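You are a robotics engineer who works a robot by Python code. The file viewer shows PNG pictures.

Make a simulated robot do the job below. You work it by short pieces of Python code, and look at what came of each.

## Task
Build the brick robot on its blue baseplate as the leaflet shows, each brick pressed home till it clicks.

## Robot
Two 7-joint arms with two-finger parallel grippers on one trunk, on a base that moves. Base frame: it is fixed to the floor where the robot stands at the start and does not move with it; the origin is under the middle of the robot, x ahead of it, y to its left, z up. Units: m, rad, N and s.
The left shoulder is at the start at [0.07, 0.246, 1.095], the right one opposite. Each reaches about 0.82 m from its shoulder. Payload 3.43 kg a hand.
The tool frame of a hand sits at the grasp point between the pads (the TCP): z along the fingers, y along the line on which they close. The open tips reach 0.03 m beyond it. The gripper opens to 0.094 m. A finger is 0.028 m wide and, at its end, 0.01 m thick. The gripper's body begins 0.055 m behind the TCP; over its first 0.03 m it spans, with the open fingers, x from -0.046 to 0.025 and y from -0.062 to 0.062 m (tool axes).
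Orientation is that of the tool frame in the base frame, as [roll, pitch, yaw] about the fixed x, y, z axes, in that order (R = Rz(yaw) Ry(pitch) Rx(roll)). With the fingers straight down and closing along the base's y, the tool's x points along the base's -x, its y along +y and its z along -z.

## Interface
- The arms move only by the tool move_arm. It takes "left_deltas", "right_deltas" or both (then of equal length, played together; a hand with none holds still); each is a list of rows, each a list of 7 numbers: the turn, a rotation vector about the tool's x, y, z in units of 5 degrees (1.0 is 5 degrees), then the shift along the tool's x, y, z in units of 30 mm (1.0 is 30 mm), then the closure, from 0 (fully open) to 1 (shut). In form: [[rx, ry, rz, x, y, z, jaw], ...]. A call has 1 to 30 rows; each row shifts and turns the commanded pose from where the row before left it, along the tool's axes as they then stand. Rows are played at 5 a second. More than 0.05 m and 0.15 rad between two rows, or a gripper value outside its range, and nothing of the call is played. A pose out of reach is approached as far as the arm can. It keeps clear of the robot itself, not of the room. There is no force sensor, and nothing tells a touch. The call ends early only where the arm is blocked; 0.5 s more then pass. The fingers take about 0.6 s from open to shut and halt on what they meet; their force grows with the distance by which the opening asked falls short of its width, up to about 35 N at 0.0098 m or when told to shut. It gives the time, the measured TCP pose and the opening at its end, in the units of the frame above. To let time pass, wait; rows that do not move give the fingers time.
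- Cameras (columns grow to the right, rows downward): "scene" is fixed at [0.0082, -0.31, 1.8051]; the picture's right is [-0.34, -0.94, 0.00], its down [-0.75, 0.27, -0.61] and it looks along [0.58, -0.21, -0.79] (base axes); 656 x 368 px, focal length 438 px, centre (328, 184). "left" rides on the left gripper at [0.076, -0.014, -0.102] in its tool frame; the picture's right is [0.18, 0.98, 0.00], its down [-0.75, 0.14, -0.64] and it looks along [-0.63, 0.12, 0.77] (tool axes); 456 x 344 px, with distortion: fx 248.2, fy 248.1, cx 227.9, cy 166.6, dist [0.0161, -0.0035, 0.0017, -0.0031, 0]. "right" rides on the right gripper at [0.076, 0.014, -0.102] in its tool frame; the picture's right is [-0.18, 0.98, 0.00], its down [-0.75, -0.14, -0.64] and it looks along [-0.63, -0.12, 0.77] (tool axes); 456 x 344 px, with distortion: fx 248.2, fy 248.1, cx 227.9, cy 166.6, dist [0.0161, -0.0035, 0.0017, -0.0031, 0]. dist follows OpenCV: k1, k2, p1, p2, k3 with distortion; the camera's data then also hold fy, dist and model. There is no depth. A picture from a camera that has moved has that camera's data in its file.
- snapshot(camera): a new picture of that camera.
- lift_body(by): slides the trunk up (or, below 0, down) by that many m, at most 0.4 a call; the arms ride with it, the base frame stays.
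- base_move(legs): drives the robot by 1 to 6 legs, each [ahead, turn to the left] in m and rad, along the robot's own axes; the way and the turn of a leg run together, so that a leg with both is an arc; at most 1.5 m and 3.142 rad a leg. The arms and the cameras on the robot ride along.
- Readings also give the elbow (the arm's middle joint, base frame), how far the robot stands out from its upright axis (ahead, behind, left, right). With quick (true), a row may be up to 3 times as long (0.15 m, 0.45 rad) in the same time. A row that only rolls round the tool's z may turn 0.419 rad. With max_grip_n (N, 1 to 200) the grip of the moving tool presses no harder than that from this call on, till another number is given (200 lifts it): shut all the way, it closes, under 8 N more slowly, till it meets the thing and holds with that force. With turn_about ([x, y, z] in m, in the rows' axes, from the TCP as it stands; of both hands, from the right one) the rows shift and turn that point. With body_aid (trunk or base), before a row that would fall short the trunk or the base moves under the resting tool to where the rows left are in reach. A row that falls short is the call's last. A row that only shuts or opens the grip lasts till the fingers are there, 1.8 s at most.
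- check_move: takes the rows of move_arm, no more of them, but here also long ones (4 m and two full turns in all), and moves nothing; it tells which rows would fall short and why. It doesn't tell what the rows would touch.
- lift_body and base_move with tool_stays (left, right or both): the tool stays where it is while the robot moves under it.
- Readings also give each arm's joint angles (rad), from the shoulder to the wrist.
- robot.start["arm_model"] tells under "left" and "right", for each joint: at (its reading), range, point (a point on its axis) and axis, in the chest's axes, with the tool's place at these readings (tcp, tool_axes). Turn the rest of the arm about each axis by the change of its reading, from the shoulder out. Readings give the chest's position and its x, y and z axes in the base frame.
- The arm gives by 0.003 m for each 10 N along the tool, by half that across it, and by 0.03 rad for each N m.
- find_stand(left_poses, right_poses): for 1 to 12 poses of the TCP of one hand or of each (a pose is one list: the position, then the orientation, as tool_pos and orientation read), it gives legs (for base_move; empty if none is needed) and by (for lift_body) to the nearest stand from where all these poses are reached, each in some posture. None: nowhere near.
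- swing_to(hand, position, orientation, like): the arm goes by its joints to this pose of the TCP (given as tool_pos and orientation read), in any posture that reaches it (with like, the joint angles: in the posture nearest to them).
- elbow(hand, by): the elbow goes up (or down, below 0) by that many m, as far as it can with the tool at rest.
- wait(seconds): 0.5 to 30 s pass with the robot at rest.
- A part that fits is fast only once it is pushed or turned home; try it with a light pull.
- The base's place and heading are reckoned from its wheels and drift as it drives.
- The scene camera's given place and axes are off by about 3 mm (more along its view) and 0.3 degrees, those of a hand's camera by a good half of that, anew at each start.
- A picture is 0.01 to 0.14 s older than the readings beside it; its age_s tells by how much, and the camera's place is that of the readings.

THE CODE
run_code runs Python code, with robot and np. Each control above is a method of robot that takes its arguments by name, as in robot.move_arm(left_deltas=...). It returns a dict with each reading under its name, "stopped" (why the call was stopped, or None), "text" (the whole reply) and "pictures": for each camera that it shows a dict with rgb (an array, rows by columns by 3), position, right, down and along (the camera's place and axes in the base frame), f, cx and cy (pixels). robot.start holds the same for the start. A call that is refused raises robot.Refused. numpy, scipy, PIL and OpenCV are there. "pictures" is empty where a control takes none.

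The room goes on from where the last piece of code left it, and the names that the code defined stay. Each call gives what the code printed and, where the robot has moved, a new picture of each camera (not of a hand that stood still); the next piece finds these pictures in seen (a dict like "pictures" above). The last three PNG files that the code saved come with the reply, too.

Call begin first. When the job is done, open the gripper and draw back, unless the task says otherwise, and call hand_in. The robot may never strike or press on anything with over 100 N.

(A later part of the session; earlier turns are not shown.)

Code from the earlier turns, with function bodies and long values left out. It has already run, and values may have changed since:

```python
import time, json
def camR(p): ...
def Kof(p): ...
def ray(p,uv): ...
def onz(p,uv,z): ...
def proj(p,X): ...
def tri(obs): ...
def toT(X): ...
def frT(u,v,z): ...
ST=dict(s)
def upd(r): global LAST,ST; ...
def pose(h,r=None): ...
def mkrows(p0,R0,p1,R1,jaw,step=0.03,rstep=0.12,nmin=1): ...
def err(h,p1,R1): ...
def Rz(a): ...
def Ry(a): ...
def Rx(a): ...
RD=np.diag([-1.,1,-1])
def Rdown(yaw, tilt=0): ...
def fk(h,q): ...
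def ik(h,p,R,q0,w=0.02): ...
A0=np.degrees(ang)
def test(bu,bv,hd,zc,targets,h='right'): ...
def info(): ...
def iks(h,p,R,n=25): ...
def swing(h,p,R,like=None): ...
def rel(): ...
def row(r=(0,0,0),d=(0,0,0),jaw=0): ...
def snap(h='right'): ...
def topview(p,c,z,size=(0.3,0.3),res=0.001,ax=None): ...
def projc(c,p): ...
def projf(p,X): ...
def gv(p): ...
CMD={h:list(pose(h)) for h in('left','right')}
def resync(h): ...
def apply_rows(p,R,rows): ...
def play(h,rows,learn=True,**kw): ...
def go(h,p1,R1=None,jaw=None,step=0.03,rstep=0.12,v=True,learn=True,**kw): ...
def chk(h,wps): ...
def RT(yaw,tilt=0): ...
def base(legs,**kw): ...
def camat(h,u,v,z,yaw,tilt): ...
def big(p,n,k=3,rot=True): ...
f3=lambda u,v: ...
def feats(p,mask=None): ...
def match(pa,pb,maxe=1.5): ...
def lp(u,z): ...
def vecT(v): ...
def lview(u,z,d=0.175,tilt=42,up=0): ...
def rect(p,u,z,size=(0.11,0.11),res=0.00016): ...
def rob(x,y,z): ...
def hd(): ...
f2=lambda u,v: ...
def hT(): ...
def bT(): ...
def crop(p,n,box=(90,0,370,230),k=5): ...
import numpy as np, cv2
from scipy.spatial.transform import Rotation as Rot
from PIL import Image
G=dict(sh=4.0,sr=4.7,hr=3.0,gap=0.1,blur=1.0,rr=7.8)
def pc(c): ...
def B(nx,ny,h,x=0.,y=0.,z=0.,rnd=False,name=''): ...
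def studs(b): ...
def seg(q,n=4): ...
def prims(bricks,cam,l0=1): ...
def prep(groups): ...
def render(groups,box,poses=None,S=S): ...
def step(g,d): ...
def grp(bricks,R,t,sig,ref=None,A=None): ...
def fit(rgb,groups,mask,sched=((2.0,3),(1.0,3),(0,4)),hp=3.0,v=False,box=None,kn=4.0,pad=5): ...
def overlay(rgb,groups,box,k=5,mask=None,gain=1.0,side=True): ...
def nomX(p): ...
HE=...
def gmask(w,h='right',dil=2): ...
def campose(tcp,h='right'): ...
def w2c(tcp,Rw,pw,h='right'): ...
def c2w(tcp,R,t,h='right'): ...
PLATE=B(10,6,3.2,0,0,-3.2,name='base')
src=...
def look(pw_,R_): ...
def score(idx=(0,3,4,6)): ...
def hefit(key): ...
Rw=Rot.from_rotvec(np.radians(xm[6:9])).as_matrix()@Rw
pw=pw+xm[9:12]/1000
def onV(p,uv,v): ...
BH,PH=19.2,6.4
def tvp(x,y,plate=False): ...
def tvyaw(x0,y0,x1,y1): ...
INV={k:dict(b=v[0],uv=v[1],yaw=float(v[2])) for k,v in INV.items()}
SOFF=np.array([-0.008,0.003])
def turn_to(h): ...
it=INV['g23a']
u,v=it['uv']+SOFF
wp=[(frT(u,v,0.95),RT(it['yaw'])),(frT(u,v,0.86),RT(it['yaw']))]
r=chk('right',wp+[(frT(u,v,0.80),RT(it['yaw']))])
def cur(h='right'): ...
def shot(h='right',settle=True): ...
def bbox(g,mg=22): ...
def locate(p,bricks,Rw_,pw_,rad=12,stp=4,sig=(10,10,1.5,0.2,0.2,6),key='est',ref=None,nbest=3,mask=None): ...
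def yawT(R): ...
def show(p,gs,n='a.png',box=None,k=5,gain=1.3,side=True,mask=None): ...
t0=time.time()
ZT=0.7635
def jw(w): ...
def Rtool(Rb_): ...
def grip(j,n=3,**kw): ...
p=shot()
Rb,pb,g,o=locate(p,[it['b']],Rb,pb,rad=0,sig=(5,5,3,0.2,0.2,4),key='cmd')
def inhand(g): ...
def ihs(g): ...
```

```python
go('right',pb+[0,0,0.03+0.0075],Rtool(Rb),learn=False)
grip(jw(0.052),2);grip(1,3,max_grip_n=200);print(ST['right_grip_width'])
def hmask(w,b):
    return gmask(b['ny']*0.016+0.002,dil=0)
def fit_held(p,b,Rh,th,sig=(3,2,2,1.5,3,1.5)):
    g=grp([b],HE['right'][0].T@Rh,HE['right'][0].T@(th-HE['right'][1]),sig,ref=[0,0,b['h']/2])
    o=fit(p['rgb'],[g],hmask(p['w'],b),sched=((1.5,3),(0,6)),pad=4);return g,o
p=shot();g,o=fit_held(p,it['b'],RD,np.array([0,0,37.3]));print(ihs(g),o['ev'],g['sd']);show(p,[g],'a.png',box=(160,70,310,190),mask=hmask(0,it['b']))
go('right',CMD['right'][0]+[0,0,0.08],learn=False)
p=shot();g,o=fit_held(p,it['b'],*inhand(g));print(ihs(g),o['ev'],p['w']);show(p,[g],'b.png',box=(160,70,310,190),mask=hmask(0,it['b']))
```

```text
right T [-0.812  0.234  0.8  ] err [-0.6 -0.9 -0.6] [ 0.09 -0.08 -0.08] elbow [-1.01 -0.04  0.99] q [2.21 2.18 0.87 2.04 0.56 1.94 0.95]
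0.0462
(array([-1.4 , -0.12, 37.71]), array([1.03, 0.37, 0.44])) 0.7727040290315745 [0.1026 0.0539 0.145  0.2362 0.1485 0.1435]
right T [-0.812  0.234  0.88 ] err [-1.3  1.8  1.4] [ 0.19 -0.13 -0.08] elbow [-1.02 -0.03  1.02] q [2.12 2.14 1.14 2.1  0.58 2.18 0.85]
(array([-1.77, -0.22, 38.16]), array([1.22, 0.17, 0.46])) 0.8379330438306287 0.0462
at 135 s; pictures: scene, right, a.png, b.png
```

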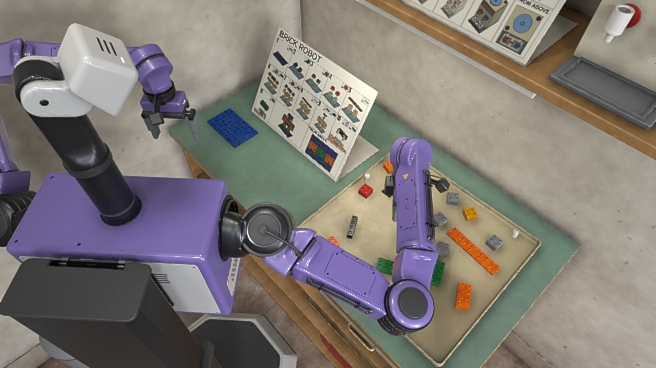

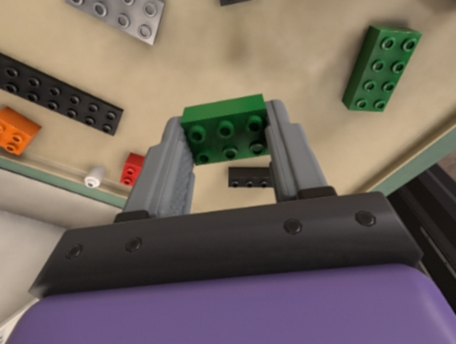

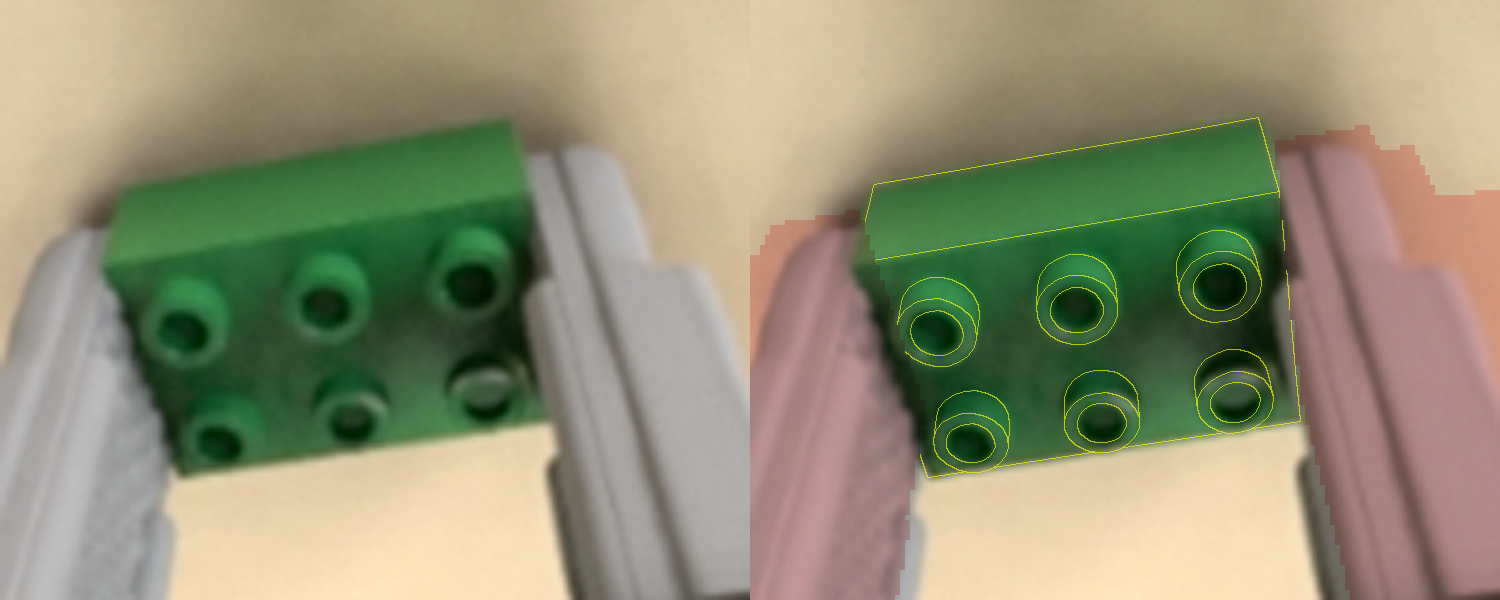

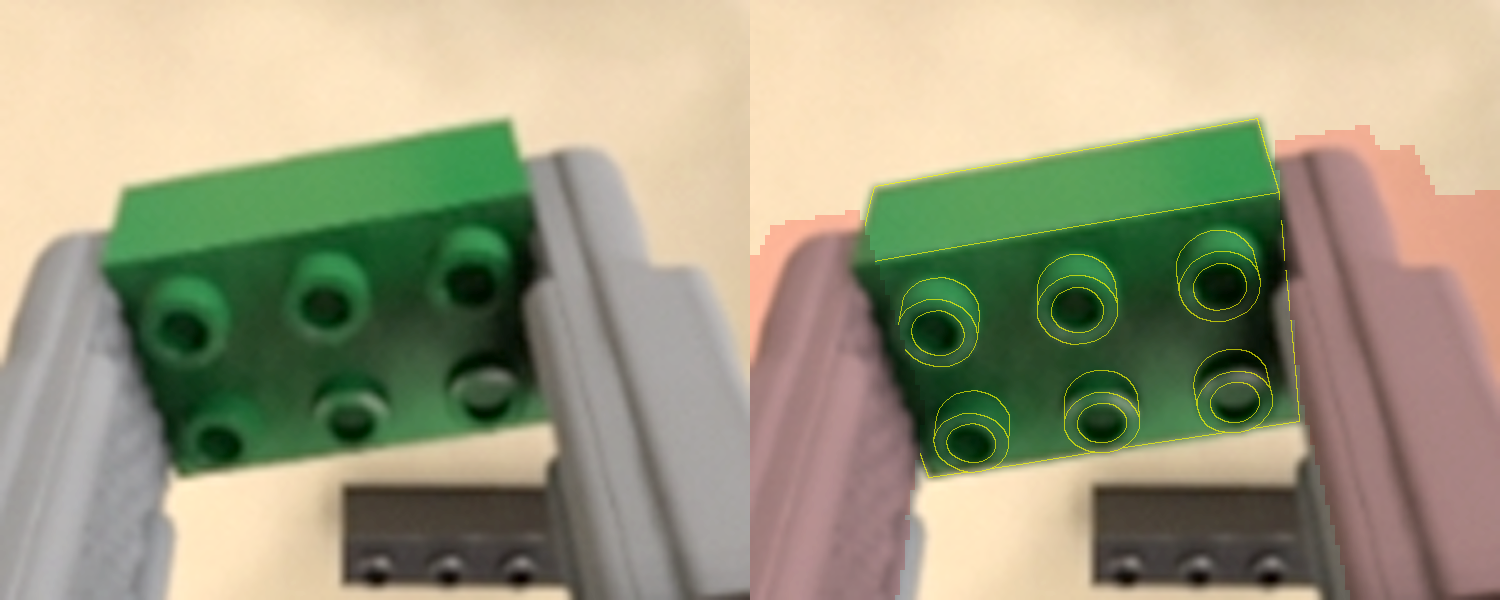

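```python
def gmask(w,h='right',dil=2,inn=0.0):
    Rc,tc=HE[h];m=np.ones((344,456),np.uint8);w=w*1000
    for sg in(1,-1):
        for (x,y0,y1,z0,z1) in [(13,0,9,10,30.0),(14,-inn,12,-20,19),(15,0,20,-58,6)]:
            P_=np.array([[a*x,sg*(w/2+b),c] for a in(1,-1) for b in(y0,y1) for c in(z0,z1)])
            cv2.fillConvexPoly(m,cv2.convexHull(np.round(pc((P_-tc)@Rc)).astype(np.int32)),0)
    poly=[(0,235),(60,226),(385,190),(456,185),(456,344),(0,344)] if h=='right' else [(0,180),(66,186),(392,224),(456,230),(456,344),(0,344)]
    cv2.fillPoly(m,[np.array(poly,np.int32)],0)
    return cv2.erode(m,np.ones((2*dil+1,)*2,np.uint8))>0
def hmask(w,b): return gmask(b.get('gw',b['ny']*0.016),dil=1,inn=1.2)
def heldgrp(H,sig):
    return grp([H['b']],HE['right'][0].T@H['R'],HE['right'][0].T@(H['t']-HE['right'][1]),sig,ref=[0,0,H['b']['h']/2])
def silmask(g,d=3):
    prep([g]);L=render([g],np.array([0,0,456,344]),S=1);return cv2.dilate((L>0).astype(np.uint8),np.ones((2*d+1,)*2,np.uint8))==0
g,o=fit_held(p,it['b'],RD,np.array([-1.5,0,37.5]),sig=(3,0.3,1,0.3,2,0.3));print(ihs(g),o['ev'])
H=dict(b=it['b'],R=inhand(g)[0],t=inhand(g)[1])
ASM=[PLATE];AW=[Rw.copy(),pw.copy()]
def cell(x0,y0,nx,ny):  # leaflet columns (0..9 left to right) and rows (0..5 front to back) -> assembly mm
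    return -(x0+nx/2-5)*16, -(y0+ny/2-3)*16
def carry(yaw=None):
    p0,R0=CMD['right']
    if p0[2]<0.93: go('right',[p0[0],p0[1],0.95 if toT(p0)[1]<0.3 else 0.92],learn=False,v=False)
    return go('right',rob(0.36,-0.38,1.0),RT(hT()+9 if yaw is None else yaw))
def tool_for(H,tgt,up):
    # tool pose that puts the held brick at tgt (assembly mm), up mm above its seat
    Rb_=AW[0]@Rz(H.get('rot',0));pb_=AW[1]+AW[0]@(np.array(tgt)+[0,0,up])/1000
    Rt=Rb_@H['R'].T;return pb_-Rt@H['t']/1000,Rt
def register(p,H=None,rad=12,n='a.png'):
    mk=gmask(p['w']) if H is None else hmask(0,H['b'])&silmask(heldgrp(H,[0]*6))
    R_,p_,g,o=locate(p,ASM,AW[0],AW[1],rad=rad,sig=(10,10,3,0.3,0.3,3),key='cmd',mask=mk,ref=[0,0,max(b['z']+b['h'] for b in ASM)/2])
    print('reg shift',((p_-AW[1])*1000).round(1),'T',toT(p_).round(4),'yaw',round(yawT(R_),2),'ev',round(o['ev'],2))
    AW[0],AW[1]=R_,p_
    if n: show(p,[g],n,mask=mk,side=False)
carry();turn_to(-9)
tgt=np.array([*cell(2,1,2,3),0.]);print(tgt)
go('right',*tool_for(H,tgt+[-40,0,0],110))
go('right',*tool_for(H,tgt+[-30,0,0],50))
p=shot();register(p,H)
```

```text
(array([-1.84,  0.03, 38.2 ]), array([ 0.44,  0.06, -0.  ])) 0.8703138679287319
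right T [-0.659  0.183  1.   ] err [ 0.3 -0.9  2.4] [0.23 0.06 0.19] elbow [-0.96  0.08  1.08] q [2.64 1.68 0.84 2.21 0.77 2.43 2.64]
t 141.7
right_tool_pos [0.9412, -0.3682, 0.9999]
right_orientation [-3.14, -0.003, -2.696]
right_grip_width 0.0462
right_joint angles [2.637, 1.672, 0.84, 2.208, 0.77, 2.426, 2.649]
robot x, y, heading [0.4851, -0.1, 0.291]
stands out [0.463, 0.272, 0.42, 0.606]
chest position [0.4843, -0.1027, 1.0976]
T: tcp [-0.315   0.0899  0.9999] elbow [-0.6135  0.2009  1.0829] base [-0.6167 -0.3447  0.    ] hd -8.108339877312112
[32.  8.  0.]
right T [-0.188  0.144  0.915] err [ 2.3 -1.2  2.5] [ 0.04 -0.02  0.07] elbow [-0.52  0.19  1.16] q [2.28 1.2  0.74 1.68 1.3  1.66 2.88]
right T [-0.178  0.145  0.855] err [-0.8  1.5 -0.2] [ 0.08 -0.12  0.01] elbow [-0.5   0.18  1.15] q [2.11 1.16 0.75 1.64 1.35 1.47 2.96]
reg shift [ 1.6  1.5 -1.1] T [-0.1767  0.1517  0.7654] yaw -1.31 ev 0.81
at 145 s; pictures: scene, right, left, a.png
```

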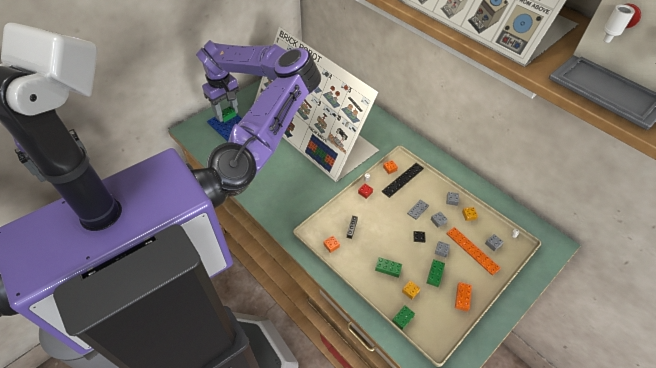

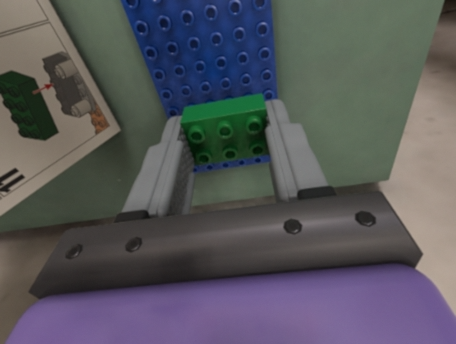

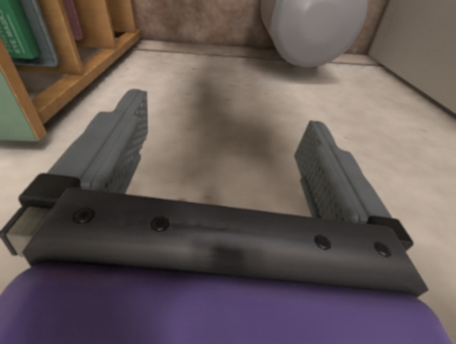

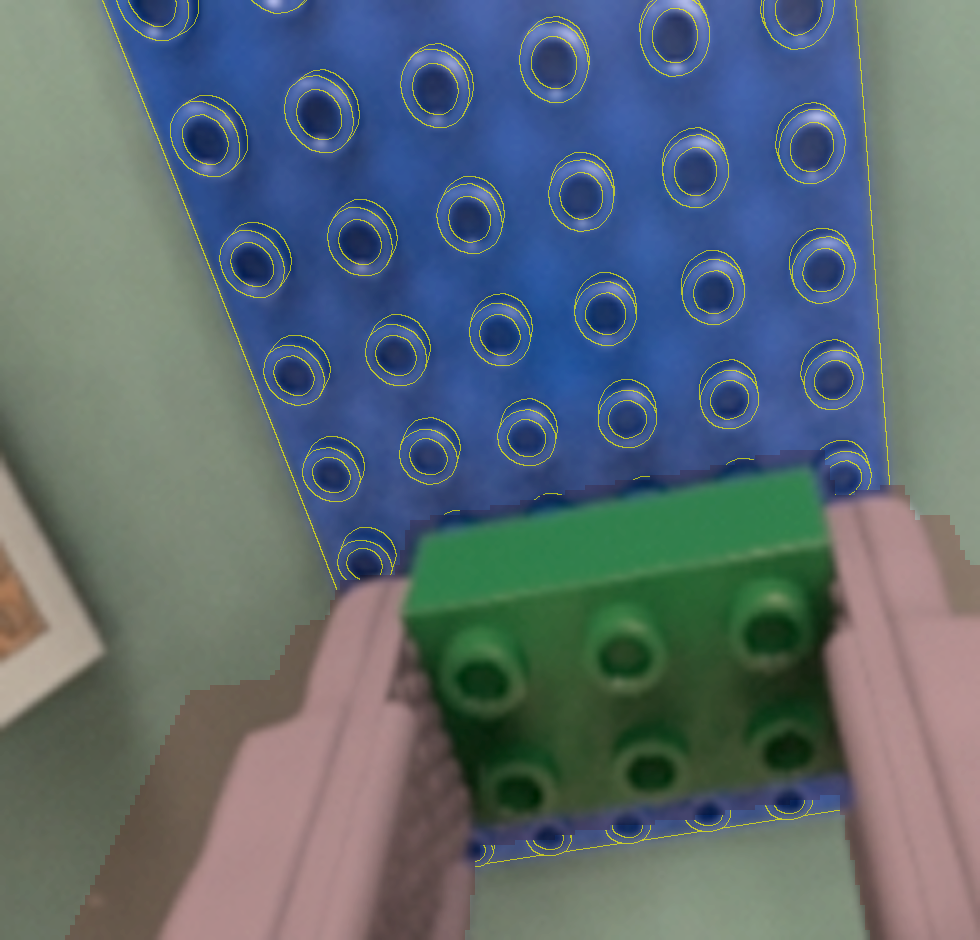

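```python
r=upd(robot.elbow(hand='right',by=0.11));print(ST['right_joint angles'],toT(ST['right_elbow']),err('right',*CMD['right']))
def measure(H,tgt,n=None,hsig=(1.0,0.3,0.7,0.3,1.0,0.3),asig=(4,4,3,0.3,0.3,1.5),p=None,upd_=True,v=True):
    p=p or shot();mk=hmask(0,H['b'])
    ga=grp(ASM,*w2c(p['cmd'],*AW),asig,ref=tgt);gh=heldgrp(H,hsig)
    o=fit(p['rgb'],[ga],mk&silmask(gh,4),sched=((2.0,4),(1.0,2)))
    o=fit(p['rgb'],[ga,gh],mk,sched=((1.0,2),(0,5)))
    Rr=ga['R'].T@gh['R']@Rz(-H.get('rot',0));tr=ga['R'].T@(gh['t']-ga['t'])-tgt;rv=Rot.from_matrix(Rr).as_rotvec(degrees=True)
    if upd_: AW[0],AW[1]=c2w(p['cmd'],ga['R'],ga['t'])
    if v: print('rel',tr.round(2),'rot',rv.round(2),'| inhand',*ihs(gh),'ev',round(o['ev'],2),'| asm',(toT(c2w(p['cmd'],ga['R'],ga['t'])[1])*1000).round(1),'w',p['w'])
    if n: show(p,[ga,gh],n,box=(140,30,320,210),mask=mk)
    return tr,rv,ga,gh,p
def nudge(H,dt,drv=(0,0,0),step=0.01,**kw):
    p0,R0=CMD['right'];c=p0+R0@H['t']/1000;dR=Rot.from_rotvec(AW[0]@np.radians(drv)).as_matrix()
    return go('right',c+dR@(p0-c)+AW[0]@np.array(dt,float)/1000,dR@R0,step=step,v=False,learn=False,**kw)
def align(H,tgt,up,tol=0.25,nmax=6,n='a.png',gain=0.9):
    for i in range(nmax):
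        tr,rv,ga,gh,p=measure(H,tgt,n)
        e=tr-[0,0,up];rtol=np.degrees(0.3/max(16,H['b']['nx']*8))
        if max(abs(e[:2]))<tol and abs(e[2])<0.8 and abs(rv[2])<max(rtol,0.2) and max(abs(rv[:2]))<0.8: break
        if i<nmax-1: nudge(H,-gain*e,-rv*[0.5,0.5,0.9]*(i<3))
    return tr,rv,ga,gh,p
go('right',*tool_for(H,tgt,20),learn=False)
_=measure(H,tgt)
go('right',*tool_for(H,tgt,9),learn=False)
_=align(H,tgt,8)
```

```text
[2.436, 0.648, 0.026, 1.639, 2.19, 0.963, 2.848] [-0.4396  0.108   1.254 ] (array([-0.6656,  0.5672, -0.2622]), array([ 0.0537, -0.081 ,  0.0667]))
right T [-0.146  0.145  0.824] err [-1.1 -0.5  2.4] [-0.08 -0.12 -0.29] elbow [-0.41  0.1   1.22] q [2.25 0.62 0.12 1.48 2.22 0.96 2.83]
rel [-2.7  -1.33 23.49] rot [ 0.05 -0.9  -0.2 ] | inhand [-0.44  0.2  35.89] [ 0.49 -0.62 -0.1 ] ev 0.79 | asm [-175.4  150.5  764.3] w 0.0462
right T [-0.145  0.143  0.811] err [-2.   1.   2.3] [ 0.11 -0.28 -0.06] elbow [-0.4   0.1   1.22] q [2.22 0.62 0.14 1.47 2.22 0.94 2.83]
rel [-1.54  1.43 11.79] rot [ 0.18 -1.18  0.31] | inhand [-0.34  0.31 35.48] [ 0.36 -1.16 -0.13] ev 0.8 | asm [-175.4  151.6  764.3] w 0.0462
rel [ 0.16 -0.02  7.43] rot [ 0.16 -0.84  0.3 ] | inhand [-0.42  0.33 35.4 ] [ 0.33 -1.61 -0.13] ev 0.8 | asm [-175.6  151.2  765.2] w 0.0462
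rel [ 0.25 -0.22  8.22] rot [-0.13 -0.35 -0.2 ] | inhand [-0.35  0.34 35.35] [ 0.32 -1.5  -0.12] ev 0.8 | asm [-175.9  151.1  765. ] w 0.0462
rel [ 0.42 -0.3   6.92] rot [ 0.24 -0.13 -0.18] | inhand [-0.42  0.35 35.39] [ 0.27 -1.66 -0.14] ev 0.8 | asm [-176.1  150.9  766. ] w 0.0462
rel [-0.23  0.28  7.68] rot [ 0.28 -0.08 -0.17] | inhand [-0.44  0.35 35.43] [ 0.26 -1.62 -0.13] ev 0.8 | asm [-175.8  151.3  766.1] w 0.0462
rel [-0.18  0.16  8.54] rot [ 0.14 -0.02 -0.18] | inhand [-0.36  0.35 35.36] [ 0.31 -1.51 -0.15] ev 0.8 | asm [-175.8  151.4  765.6] w 0.0462
at 155 s; pictures: scene, right, a.png
```

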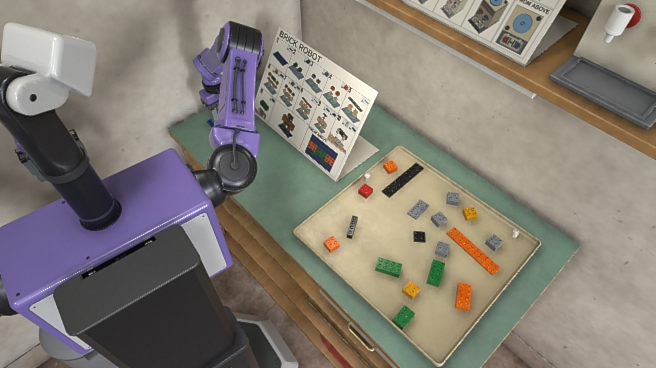

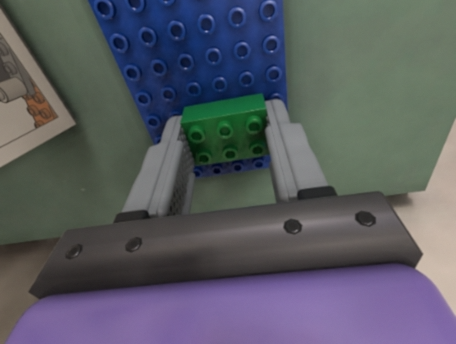

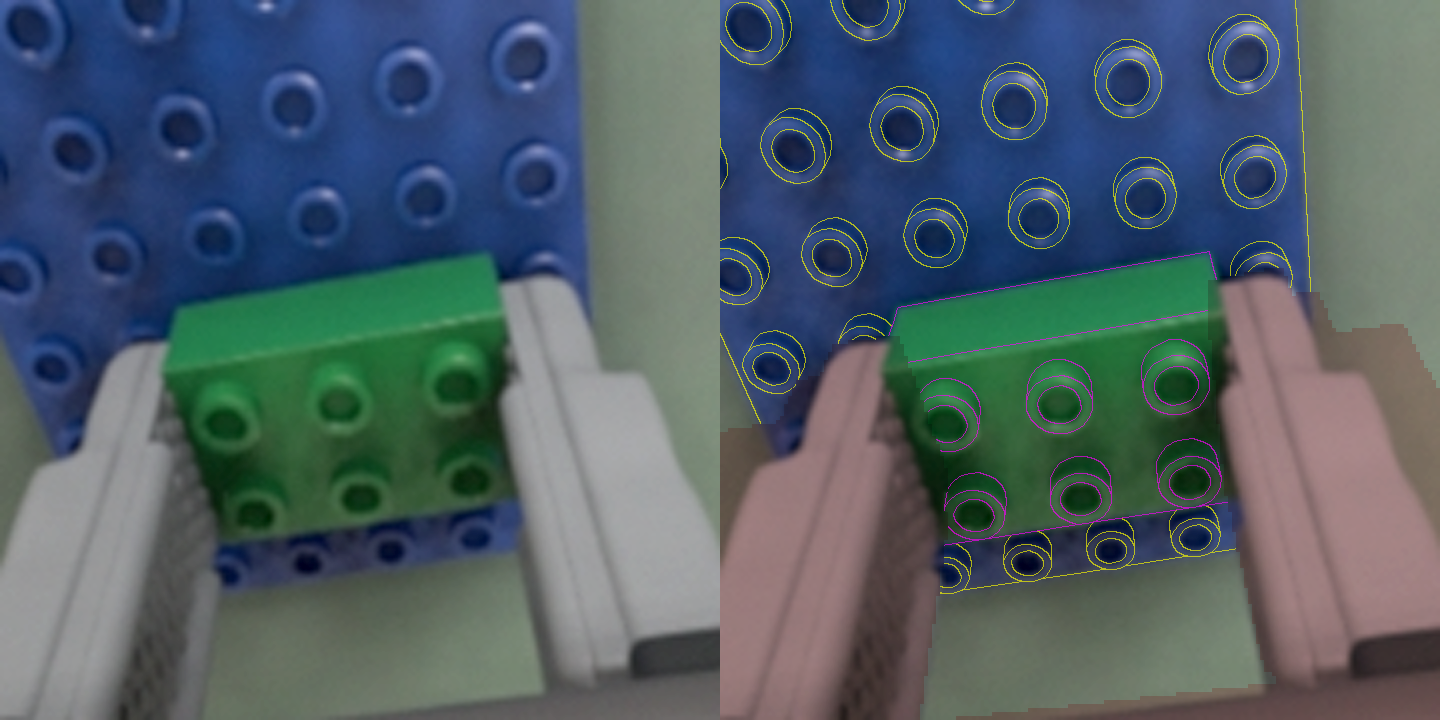

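```python
src=src.replace("    I=np.sqrt(I+8)*16\n","    I=255*((I+G['off'])/255)**G['gam'];I*=100/np.median(I[M>0])\n").replace("G=dict(sh=4.0,sr=4.7,hr=3.0,gap=0.1,blur=1.0,rr=7.8)","G=dict(sh=4.6,sr=4.5,hr=2.9,gap=0.2,blur=0.85,rr=7.8,gam=1.0,off=0.0)")
exec(src)
pP=_[4];gaP=_[2];pT=dict(seen['right']);
pL=shot()
```

```text
at 156 s; pictures: scene
```

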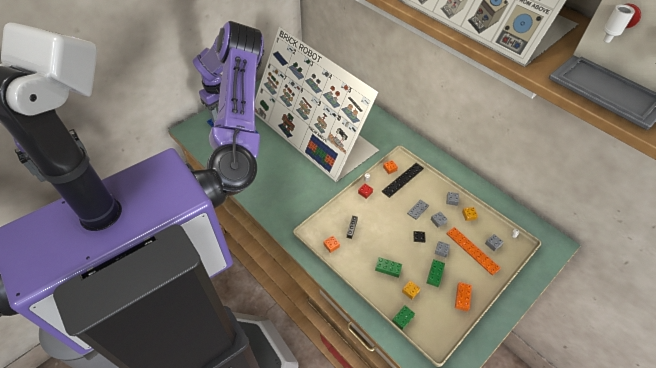

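```python
C0=(CMD['right'][0].copy(),CMD['right'][1].copy())
go('right',C0[0]+[0,0,0.04],learn=False,v=False)
go('right',frT(-0.36,0.10,0.86),learn=False);pG=shot()
go('right',frT(-0.36,0.12,0.90),RT(0,0)@Rx(28),learn=False);pW=shot()
go('right',frT(-0.30,0.12,0.88),C0[1],learn=False)
for gam in (0.5,1.0,1.5,2.2):
    G['gam']=gam;print('gamma',gam)
    for nm,p in (('green',pG),('white',pW)):
        gh=heldgrp(H,(3,0.3,3,0.3,0.3,0.3));o=fit(p['rgb'],[gh],hmask(0,H['b']),sched=((1.0,3),(0,8)),pad=4);print(nm,*ihs(gh),round(o['ev'],3))
    ga=grp(ASM,gaP['R'],gaP['t'],(4,4,3,0.3,0.3,1.5),ref=tgt);gh=heldgrp(H,(3,0.3,3,0.3,0.3,0.3));o=fit(pP['rgb'],[ga,gh],hmask(0,H['b']),sched=((1.0,3),(0,8)));print('plate',*ihs(gh),round(o['ev'],3),ga['d'].round(2))
Image.fromarray(np.hstack([cv2.resize(p['rgb'][70:190,160:300],None,fx=5,fy=5,interpolation=cv2.INTER_CUBIC) for p in (pG,pW)])).save('a.png')
```

```text
right T [-0.36  0.1   0.86] err [ 0.6 -0.   0.1] [ 0.07  0.04 -0.32] elbow [-0.51  0.05  1.34] q [ 2.88  0.4  -0.48  2.34  2.48  0.52  2.81]
right T [-0.36  0.12  0.9 ] err [ 0.   1.4 -0.2] [ 0.03  0.08 -0.05] elbow [-0.44 -0.14  1.35] q [ 2.74 -0.27 -0.4   2.5   2.75  0.2   3.03]
right T [-0.3   0.12  0.88] err [-0.8  1.6  0.6] [ 0.02  0.02 -0.09] elbow [-0.48  0.03  1.34] q [ 2.78  0.35 -0.39  2.13  2.66  0.68  2.62]
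gamma 0.5
green [-1.69 -0.05 38.05] [ 0.32  0.02 -0.04] 0.792
white [-1.45 -0.08 37.61] [ 0.39 -0.41 -0.3 ] 0.694
plate [-0.29  0.34 35.41] [ 0.32 -1.12 -0.13] 0.793 [ 0.02 -0.02 -0.04 -0.02 -0.   -0.01]
gamma 1.0
green [-1.66 -0.1  38.08] [ 0.31  0.66 -0.02] 0.818
white [-1.6  -0.19 38.02] [ 0.42  0.55 -0.19] 0.701
plate [-0.5   0.27 35.7 ] [ 0.39 -1.15 -0.15] 0.797 [-0.01 -0.03  0.02 -0.07  0.01 -0.02]
gamma 1.5
green [-1.23 -0.09 37.45] [ 0.32  0.94 -0.01] 0.833
white [-1.45 -0.2  37.7 ] [ 0.46  0.77 -0.09] 0.735
plate [-0.83  0.17 36.32] [ 0.44 -0.65 -0.09] 0.787 [-0.03 -0.02  0.06 -0.05  0.03 -0.01]
gamma 2.2
green [-0.79  0.03 36.84] [ 0.22  1.28 -0.05] 0.845
white [-0.98 -0.04 36.98] [ 0.3   1.02 -0.05] 0.758
plate [-1.22  0.02 37.14] [ 0.48  0.6  -0.08] 0.77 [-0.06 -0.02  0.08 -0.02  0.06 -0.02]
at 163 s; pictures: scene, right, a.png
```

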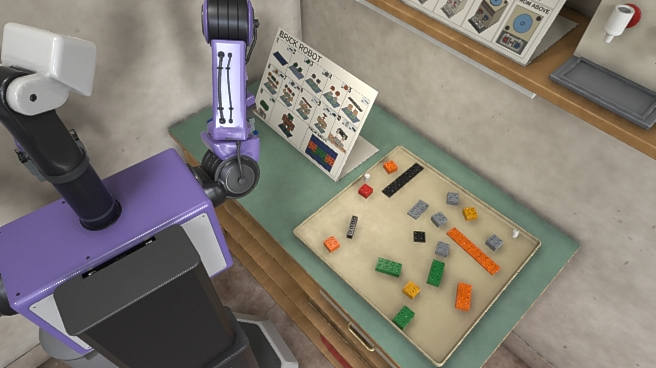

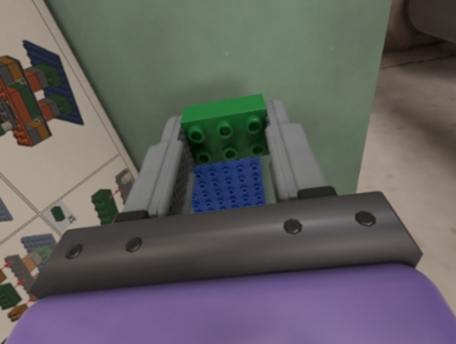

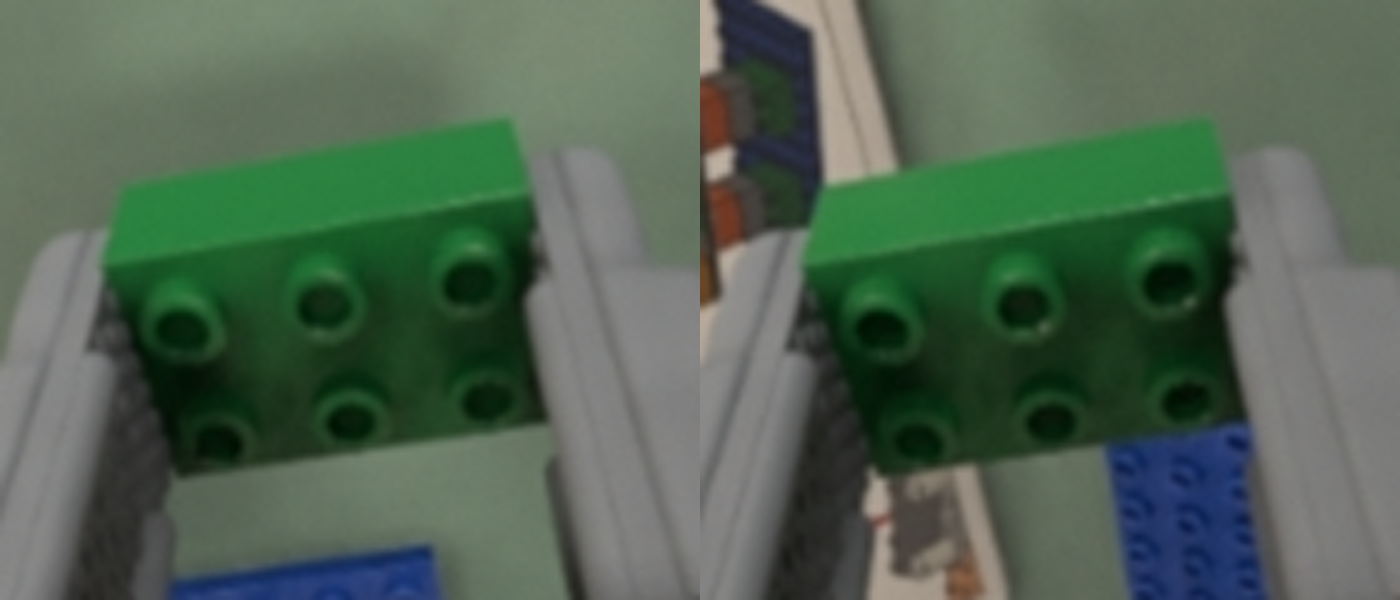

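```python
src=src.replace("gam=1.0,off=0.0","gam=2.2,off=4.0,wp=0.6").replace("        FI=F(I)\n","        FI=F(I);WP=((gb(I.mean(2)*M,3.5)/(gb(M,3.5)+1e-3)+8)/108)**-G['wp']\n")
src=src.replace("for l in ls],1);Y=FI[sel];","for l in ls],1)*WP[sel][:,None];Y=FI[sel]*WP[sel][:,None];").replace("Jg.append((F(im[0]-im[1])[sel]/2).ravel())","Jg.append((F(im[0]-im[1])[sel]*WP[sel][:,None]/2).ravel())").replace("np.log1p((rn/8)**2).sum()-np.log1p((np.linalg.norm(Y,axis=1)/8)**2).sum()","np.log1p((rn/12)**2).sum()-np.log1p((np.linalg.norm(Y,axis=1)/12)**2).sum()")
open('bv.py','w').write(src);exec(src)
def heldtest(v=True):
    tot=0
    for nm,p in (('green',pG),('white',pW)):
        gh=heldgrp(H,(3,0.3,3,0.3,0.3,0.3));o=fit(p['rgb'],[gh],hmask(0,H['b']),sched=((0,8),),pad=4);tot+=o['cost']
        if v: print(nm,*ihs(gh),round(o['ev'],3))
    ga=grp(ASM,gaP['R'],gaP['t'],(4,4,3,0.3,0.3,1.5),ref=tgt);gh=heldgrp(H,(3,0.3,3,0.3,0.3,0.3));o=fit(pP['rgb'],[ga,gh],hmask(0,H['b']),sched=((0,8),))
    if v: print('plate',*ihs(gh),round(o['ev'],3),ga['d'].round(2))
    return tot+o['cost']
H['t']=np.array([-1.0,0,37.0]);H['R']=Rot.from_rotvec(np.radians([0.3,0.5,0])).as_matrix()@RD
heldtest()
for key,vals in [('blur',(0.75,0.85,0.95,1.05)),('sr',(4.35,4.5,4.65,4.8)),('hr',(2.8,2.95,3.1,3.25)),('sh',(4.0,4.3,4.6,4.9)),('gap',(0,0.1,0.2,0.35))]:
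    res=[]
    for v in vals:
        G[key]=v;res.append((score((0,4)),heldtest(False)))
    res=np.array(res);b=vals[int(np.argmin(res.sum(1)))];print(key,vals,(res-res.min(0)).round().T.tolist(),b);G[key]=b
heldtest()
for bh in (18.4,18.8,19.2,19.6):
    H['b']['h']=bh;print(bh,heldtest(False))
H['b']['h']=19.2
```

```text
green [-1.13 -0.03 37.28] [0.32 0.9  0.08] 0.812
white [-1.44 -0.13 37.62] [ 0.26  0.53 -0.06] 0.683
plate [-1.37  0.04 37.36] [0.4  0.07 0.01] 0.765 [-0.05 -0.02  0.12  0.04  0.02 -0.  ]
blur (0.75, 0.85, 0.95, 1.05) [[0.0, 147.0, 724.0, 1670.0], [0.0, 43.0, 260.0, 653.0]] 0.75
sr (4.35, 4.5, 4.65, 4.8) [[2023.0, 235.0, 0.0, 944.0], [218.0, 0.0, 349.0, 1059.0]] 4.5
hr (2.8, 2.95, 3.1, 3.25) [[797.0, 0.0, 490.0, 2332.0], [472.0, 0.0, 123.0, 876.0]] 2.95
sh (4.0, 4.3, 4.6, 4.9) [[1860.0, 635.0, 52.0, 0.0], [0.0, 210.0, 688.0, 1196.0]] 4.6
gap (0, 0.1, 0.2, 0.35) [[311.0, 136.0, 0.0, 60.0], [207.0, 112.0, 30.0, 0.0]] 0.2
green [-1.2  -0.04 37.28] [ 0.34  0.76 -0.01] 0.811
white [-1.41 -0.1  37.61] [ 0.29  0.66 -0.02] 0.685
plate [-1.35  0.06 37.33] [ 0.36  0.05 -0.01] 0.767 [-0.05 -0.01  0.17  0.08  0.05 -0.  ]
18.4 -22637.26746134728
18.8 -22878.55012524408
19.2 -22945.847373689165
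19.6 -22999.359432985082
at 163 s; pictures: none, as the robot has not moved
```

```python
G.update(blur=0.8,sh=4.5,sr=4.55,hr=2.95,gap=0.2)
H['t']=np.array([-1.3,0,37.4]);H['R']=Rot.from_rotvec(np.radians([0.3,0.4,0])).as_matrix()@RD
go('right',*tool_for(H,tgt,30),learn=False)
_=measure(H,tgt)
go('right',*tool_for(H,tgt,10),learn=False)
_=align(H,tgt,7.5,tol=0.3)
for i in range(3):
    tr=_[0];nudge(H,[-0.6*tr[0]*(i==0),-0.6*tr[1]*(i==0),-2.2]);_=measure(H,tgt,'a.png')
```

```text
right T [-0.145  0.144  0.833] err [-0.8  0.5 -0.2] [-0.03 -0.06  0.04] elbow [-0.38  0.07  1.25] q [ 2.28  0.44 -0.06  1.49  2.58  0.87  2.65]
rel [-0.77 -1.15 28.89] rot [-0.13  0.47  0.23] | inhand [-1.12  0.03 37.54] [0.3  1.1  0.08] ev 0.81 | asm [-175.3  150.   766.7] w 0.0462
right T [-0.145  0.143  0.814] err [-2.2  0.5  0. ] [-0.19 -0.33 -0.17] elbow [-0.38  0.07  1.23] q [ 2.23  0.44 -0.05  1.48  2.59  0.84  2.67]
rel [-0.07  1.27 11.08] rot [-0.27 -0.65 -0.18] | inhand [-1.03  0.08 36.93] [ 0.41 -0.09  0.01] ev 0.8 | asm [-175.5  151.2  766.2] w 0.0462
rel [ 0.12 -0.19  7.91] rot [ 0.09 -1.25 -0.19] | inhand [-1.1   0.13 36.68] [ 0.35 -1.16  0.01] ev 0.79 | asm [-175.5  151.   766.3] w 0.0462
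rel [-0.4   0.29  7.42] rot [0.19 0.24 0.32] | inhand [-0.99  0.15 36.84] [ 0.27 -0.47 -0.01] ev 0.79 | asm [-175.3  151.1  766.2] w 0.0462
rel [ 0.45 -0.46  7.27] rot [0.04 0.11 0.29] | inhand [-1.    0.13 36.8 ] [ 0.32 -0.56  0.01] ev 0.79 | asm [-175.8  150.5  766.4] w 0.0462
rel [0.04 0.04 7.75] rot [0.07 0.41 0.25] | inhand [-1.17  0.07 37.11] [ 0.34 -0.24  0.07] ev 0.79 | asm [-175.6  150.6  765.8] w 0.0462
rel [0.16 1.31 5.37] rot [ 0.06 -0.04  0.28] | inhand [-1.16  0.09 37.02] [ 0.34 -0.72  0.03] ev 0.8 | asm [-175.8  151.9  766.1] w 0.0462
rel [-0.44  0.51  3.23] rot [ 0.05 -0.56  0.3 ] | inhand [-1.18  0.14 36.83] [ 0.33 -1.31 -0.01] ev 0.79 | asm [-175.1  151.1  766.2] w 0.0462
rel [-0.25  0.63  2.98] rot [-0.1  -0.85 -0.15] | inhand [-1.15  0.16 36.77] [ 0.28 -1.32 -0.06] ev 0.8 | asm [-175.3  151.4  764.4] w 0.0462
at 174 s; pictures: scene, right, a.png
```

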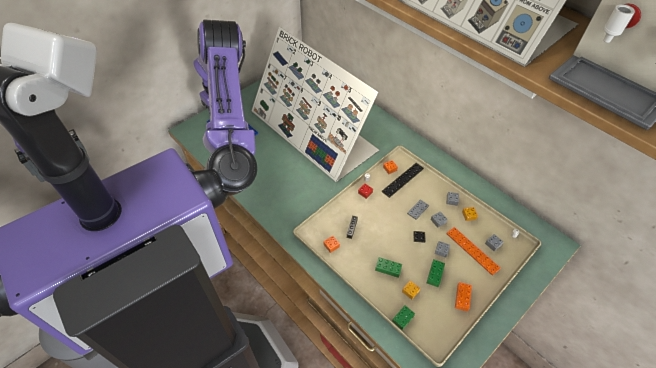

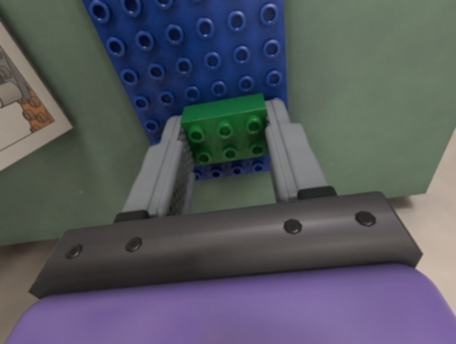

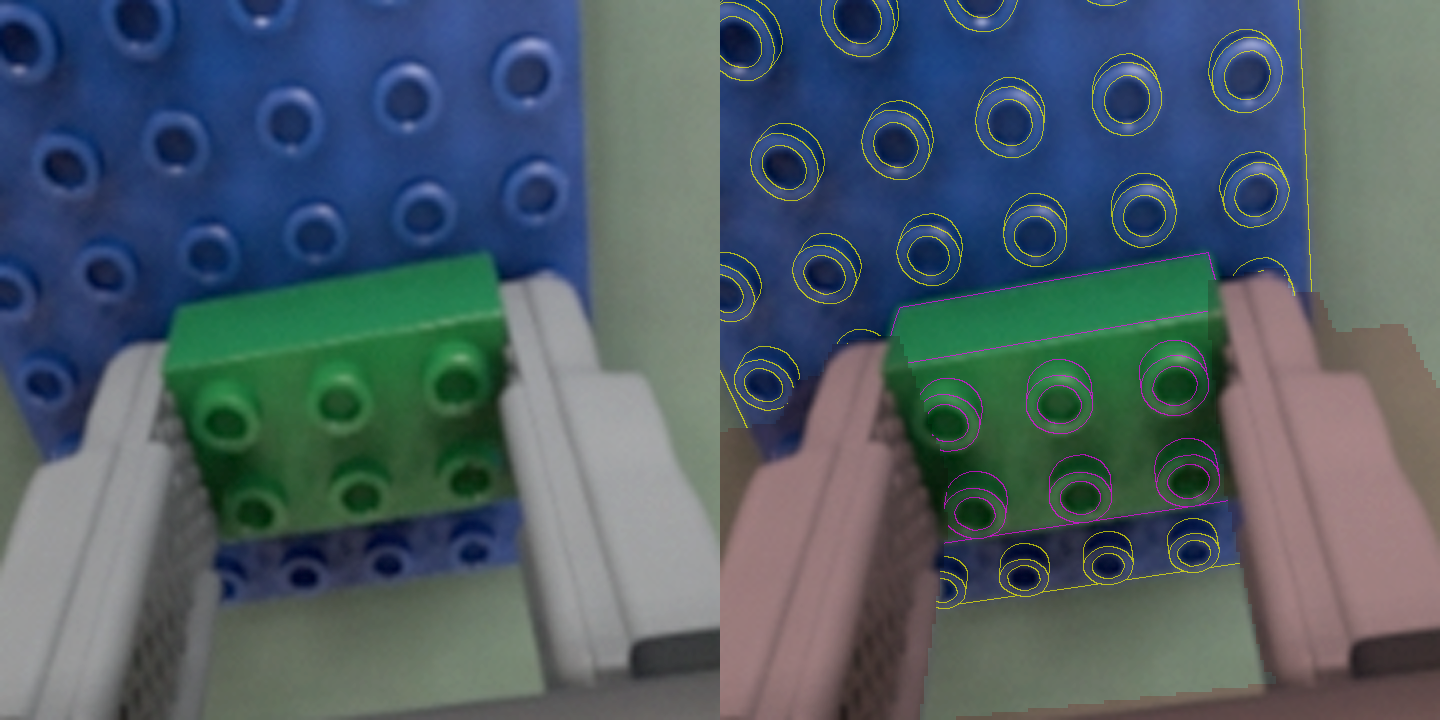

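```python
for i in range(4):
    tr=_[0];nudge(H,[0,-0.5*(i==0),-2.0]);_=measure(H,tgt,'a.png');print('   read-cmd',err('right',*CMD['right'])[0].round(1))
    if _[0][2]<0.7: break
```

```text
rel [-0.22  0.59  2.99] rot [-0.19 -1.15 -0.17] | inhand [-1.17  0.12 36.76] [ 0.36 -1.45 -0.03] ev 0.8 | asm [-175.3  151.9  762.5] w 0.0462
   read-cmd [-2.7  1.4  3.4]
rel [-0.21  0.6   2.91] rot [-0.19 -1.18 -0.17] | inhand [-1.16  0.12 36.79] [ 0.33 -1.35 -0.02] ev 0.8 | asm [-175.3  151.9  760.6] w 0.0462
   read-cmd [-2.8  1.4  5.4]
rel [-0.2   0.59  2.87] rot [-0.19 -1.3  -0.2 ] | inhand [-1.14  0.11 36.8 ] [ 0.32 -1.3   0.  ] ev 0.8 | asm [-175.4  151.9  758.7] w 0.0462
   read-cmd [-2.8  1.4  7.4]
rel [-0.22  0.59  2.91] rot [-0.23 -1.31 -0.21] | inhand [-1.12  0.11 36.75] [ 0.37 -1.34  0.  ] ev 0.8 | asm [-175.4  151.9  756.7] w 0.0462
   read-cmd [-2.8  1.4  9.3]
at 178 s; pictures: scene, a.png
```

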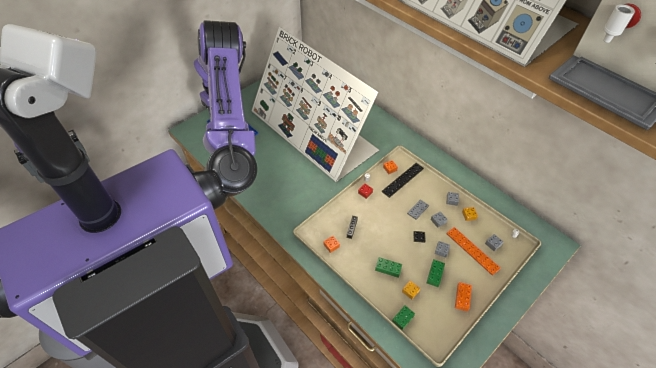

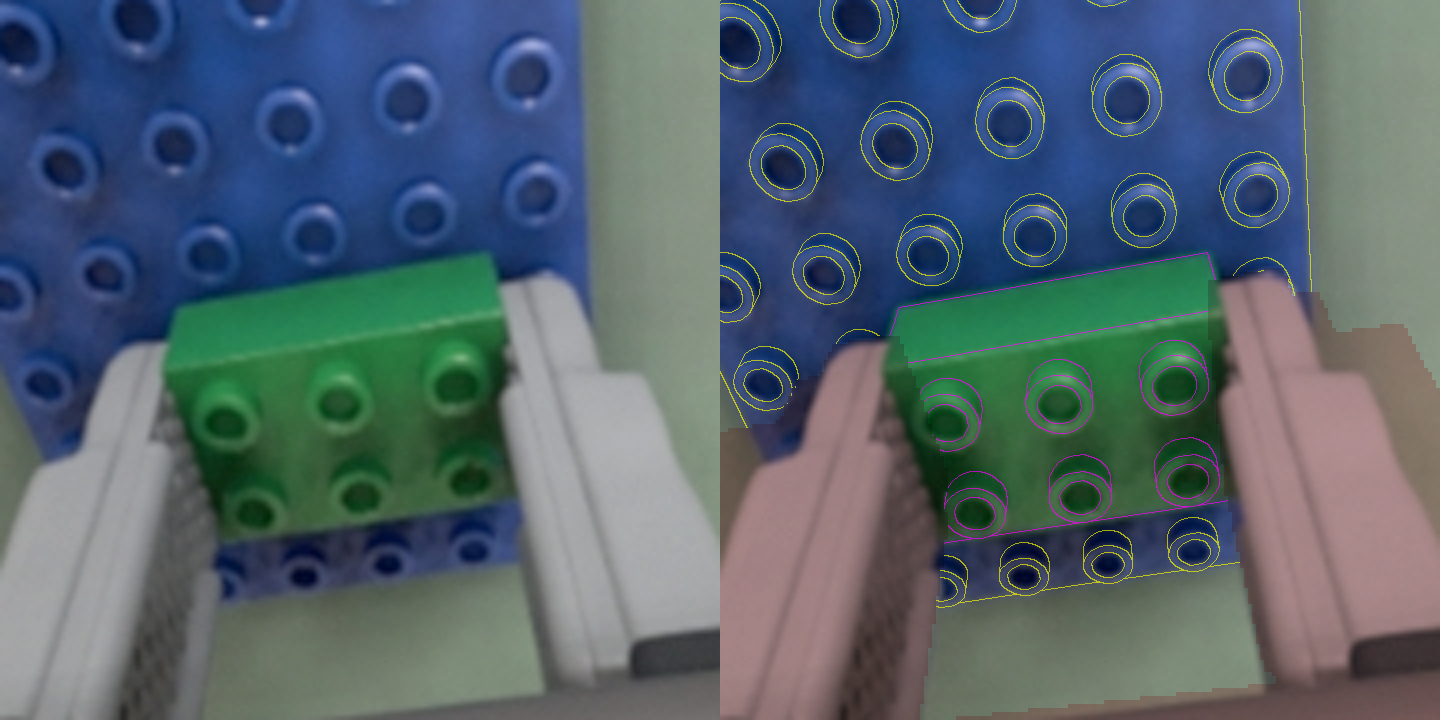

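```python
nudge(H,[0,0,8.5]);_=measure(H,tgt)
nudge(H,[0,0,2.0]);_=measure(H,tgt)
HS=(0.3,0.2,0.3,0.2,0.2,0.2)
for i in range(5):
    tr,rv=_[:2];e=tr-[0,0,3.8]
    if max(abs(e[:2]))<0.2: break
    nudge(H,[-0.8*e[0],-0.8*e[1],-0.5*e[2]]);_=measure(H,tgt,hsig=HS)
for i in range(4):
    nudge(H,[0,0,-1.0]);_=measure(H,tgt,'a.png',hsig=HS)
```

```text
rel [1.6  0.16 4.9 ] rot [ 0.56 -1.09 -0.11] | inhand [-1.14  0.15 36.79] [ 0.31 -1.31  0.01] ev 0.27 | asm [-177.1  151.4  763.2] w 0.0462
rel [2.07 0.41 3.37] rot [ 0.49 -0.62 -0.18] | inhand [-1.19  0.15 36.82] [ 0.29 -1.37 -0.01] ev 0.3 | asm [-177.5  151.7  766.4] w 0.0462
rel [-0.68 -0.88  2.39] rot [ 0.47  1.28 -0.25] | inhand [-1.29  0.05 37.46] [0.3  0.07 0.03] ev 0.28 | asm [-176.3  150.9  766.7] w 0.0462
rel [-1.7   0.41  3.91] rot [ 0.01  0.53 -0.22] | inhand [-1.23  0.07 37.31] [ 0.3  -0.05  0.03] ev 0.79 | asm [-174.8  151.4  766.3] w 0.0462
rel [-1.05  1.11  3.71] rot [ 0.08  0.68 -0.18] | inhand [-1.15  0.08 37.28] [0.28 0.06 0.01] ev 0.79 | asm [-174.2  152.4  766.5] w 0.0462
rel [-0.91 -0.48  3.42] rot [-0.    0.64 -0.19] | inhand [-1.13  0.07 37.23] [ 0.3   0.03 -0.01] ev 0.79 | asm [-173.5  151.8  766.9] w 0.0462
rel [0.91 0.86 4.91] rot [ 0.06  0.68 -0.26] | inhand [-1.27  0.07 37.4 ] [0.24 0.07 0.05] ev 0.79 | asm [-174.5  152.7  765.4] w 0.0462
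rel [1.72 0.1  3.49] rot [-0.1   0.61 -0.18] | inhand [-1.15  0.07 37.26] [ 0.31  0.01 -0.01] ev 0.79 | asm [-175.4  151.9  766. ] w 0.0462
rel [ 0.87 -0.06  2.88] rot [-0.02  0.51 -0.19] | inhand [-1.21  0.06 37.32] [ 0.3  -0.1   0.01] ev 0.79 | asm [-174.5  151.8  765.5] w 0.0462
rel [ 1.56 -0.41  1.78] rot [-0.07  0.46 -0.21] | inhand [-1.24  0.04 37.35] [ 0.32 -0.13  0.04] ev 0.78 | asm [-175.2  151.4  765.6] w 0.0462
rel [ 1.55 -0.41  1.82] rot [-0.05  0.36 -0.19] | inhand [-1.22  0.05 37.29] [ 0.31 -0.22  0.03] ev 0.79 | asm [-175.2  151.4  764.6] w 0.0462
at 191 s; pictures: scene, left, a.png
```

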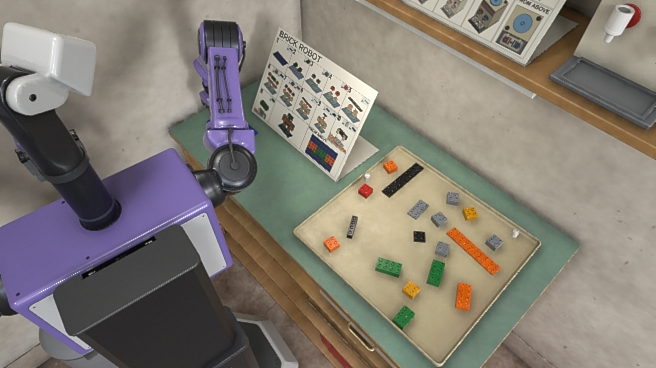

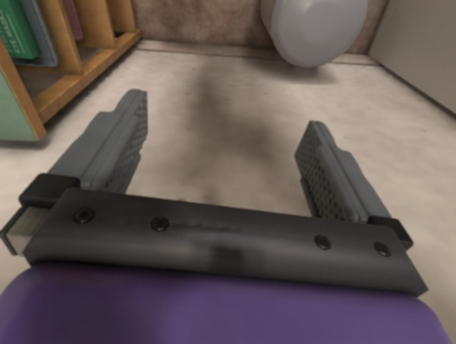

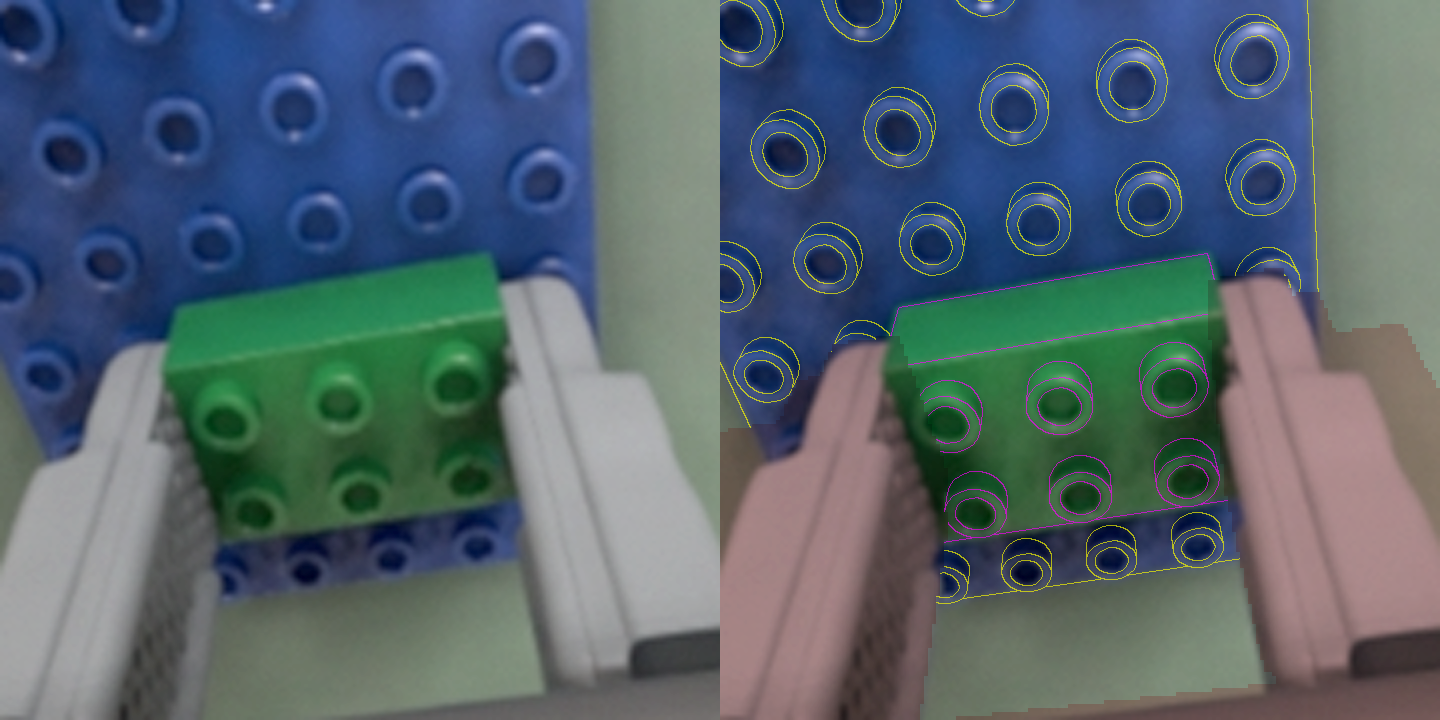

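```python
AW[1]=frT(-0.1752,0.1514,0.7661)
def obs_pose(u,v,z,yaw=-90,tilt=55): return camat('left',u,v,z,yaw,tilt)
w1=obs_pose(-0.22,-0.22,0.95,-80,40);w2=obs_pose(-0.19,-0.14,0.86,-85,55);w3=obs_pose(-0.17,-0.095,0.83,-88,55)
print(toT(w3[0]))
r=chk('left',[w1,w2,w3])
if 'every row' in r['text']:
    go('left',*w1);go('left',*w2);go('left',*w3)
    pl=shot('left');big(pl,'a.png',3,True)
```

```text
[-0.1516  0.0316  0.8338]
8 left hand would fall short: row 7, 8 (row 7: joint 7 at its end (1 is at the shoulder); short by 0.048 m and 0.122 rad; another posture of the arm reaches the last pose; with body_aid the robot looks for a place from which the rows are in reach)
at 191 s; pictures: scene
```

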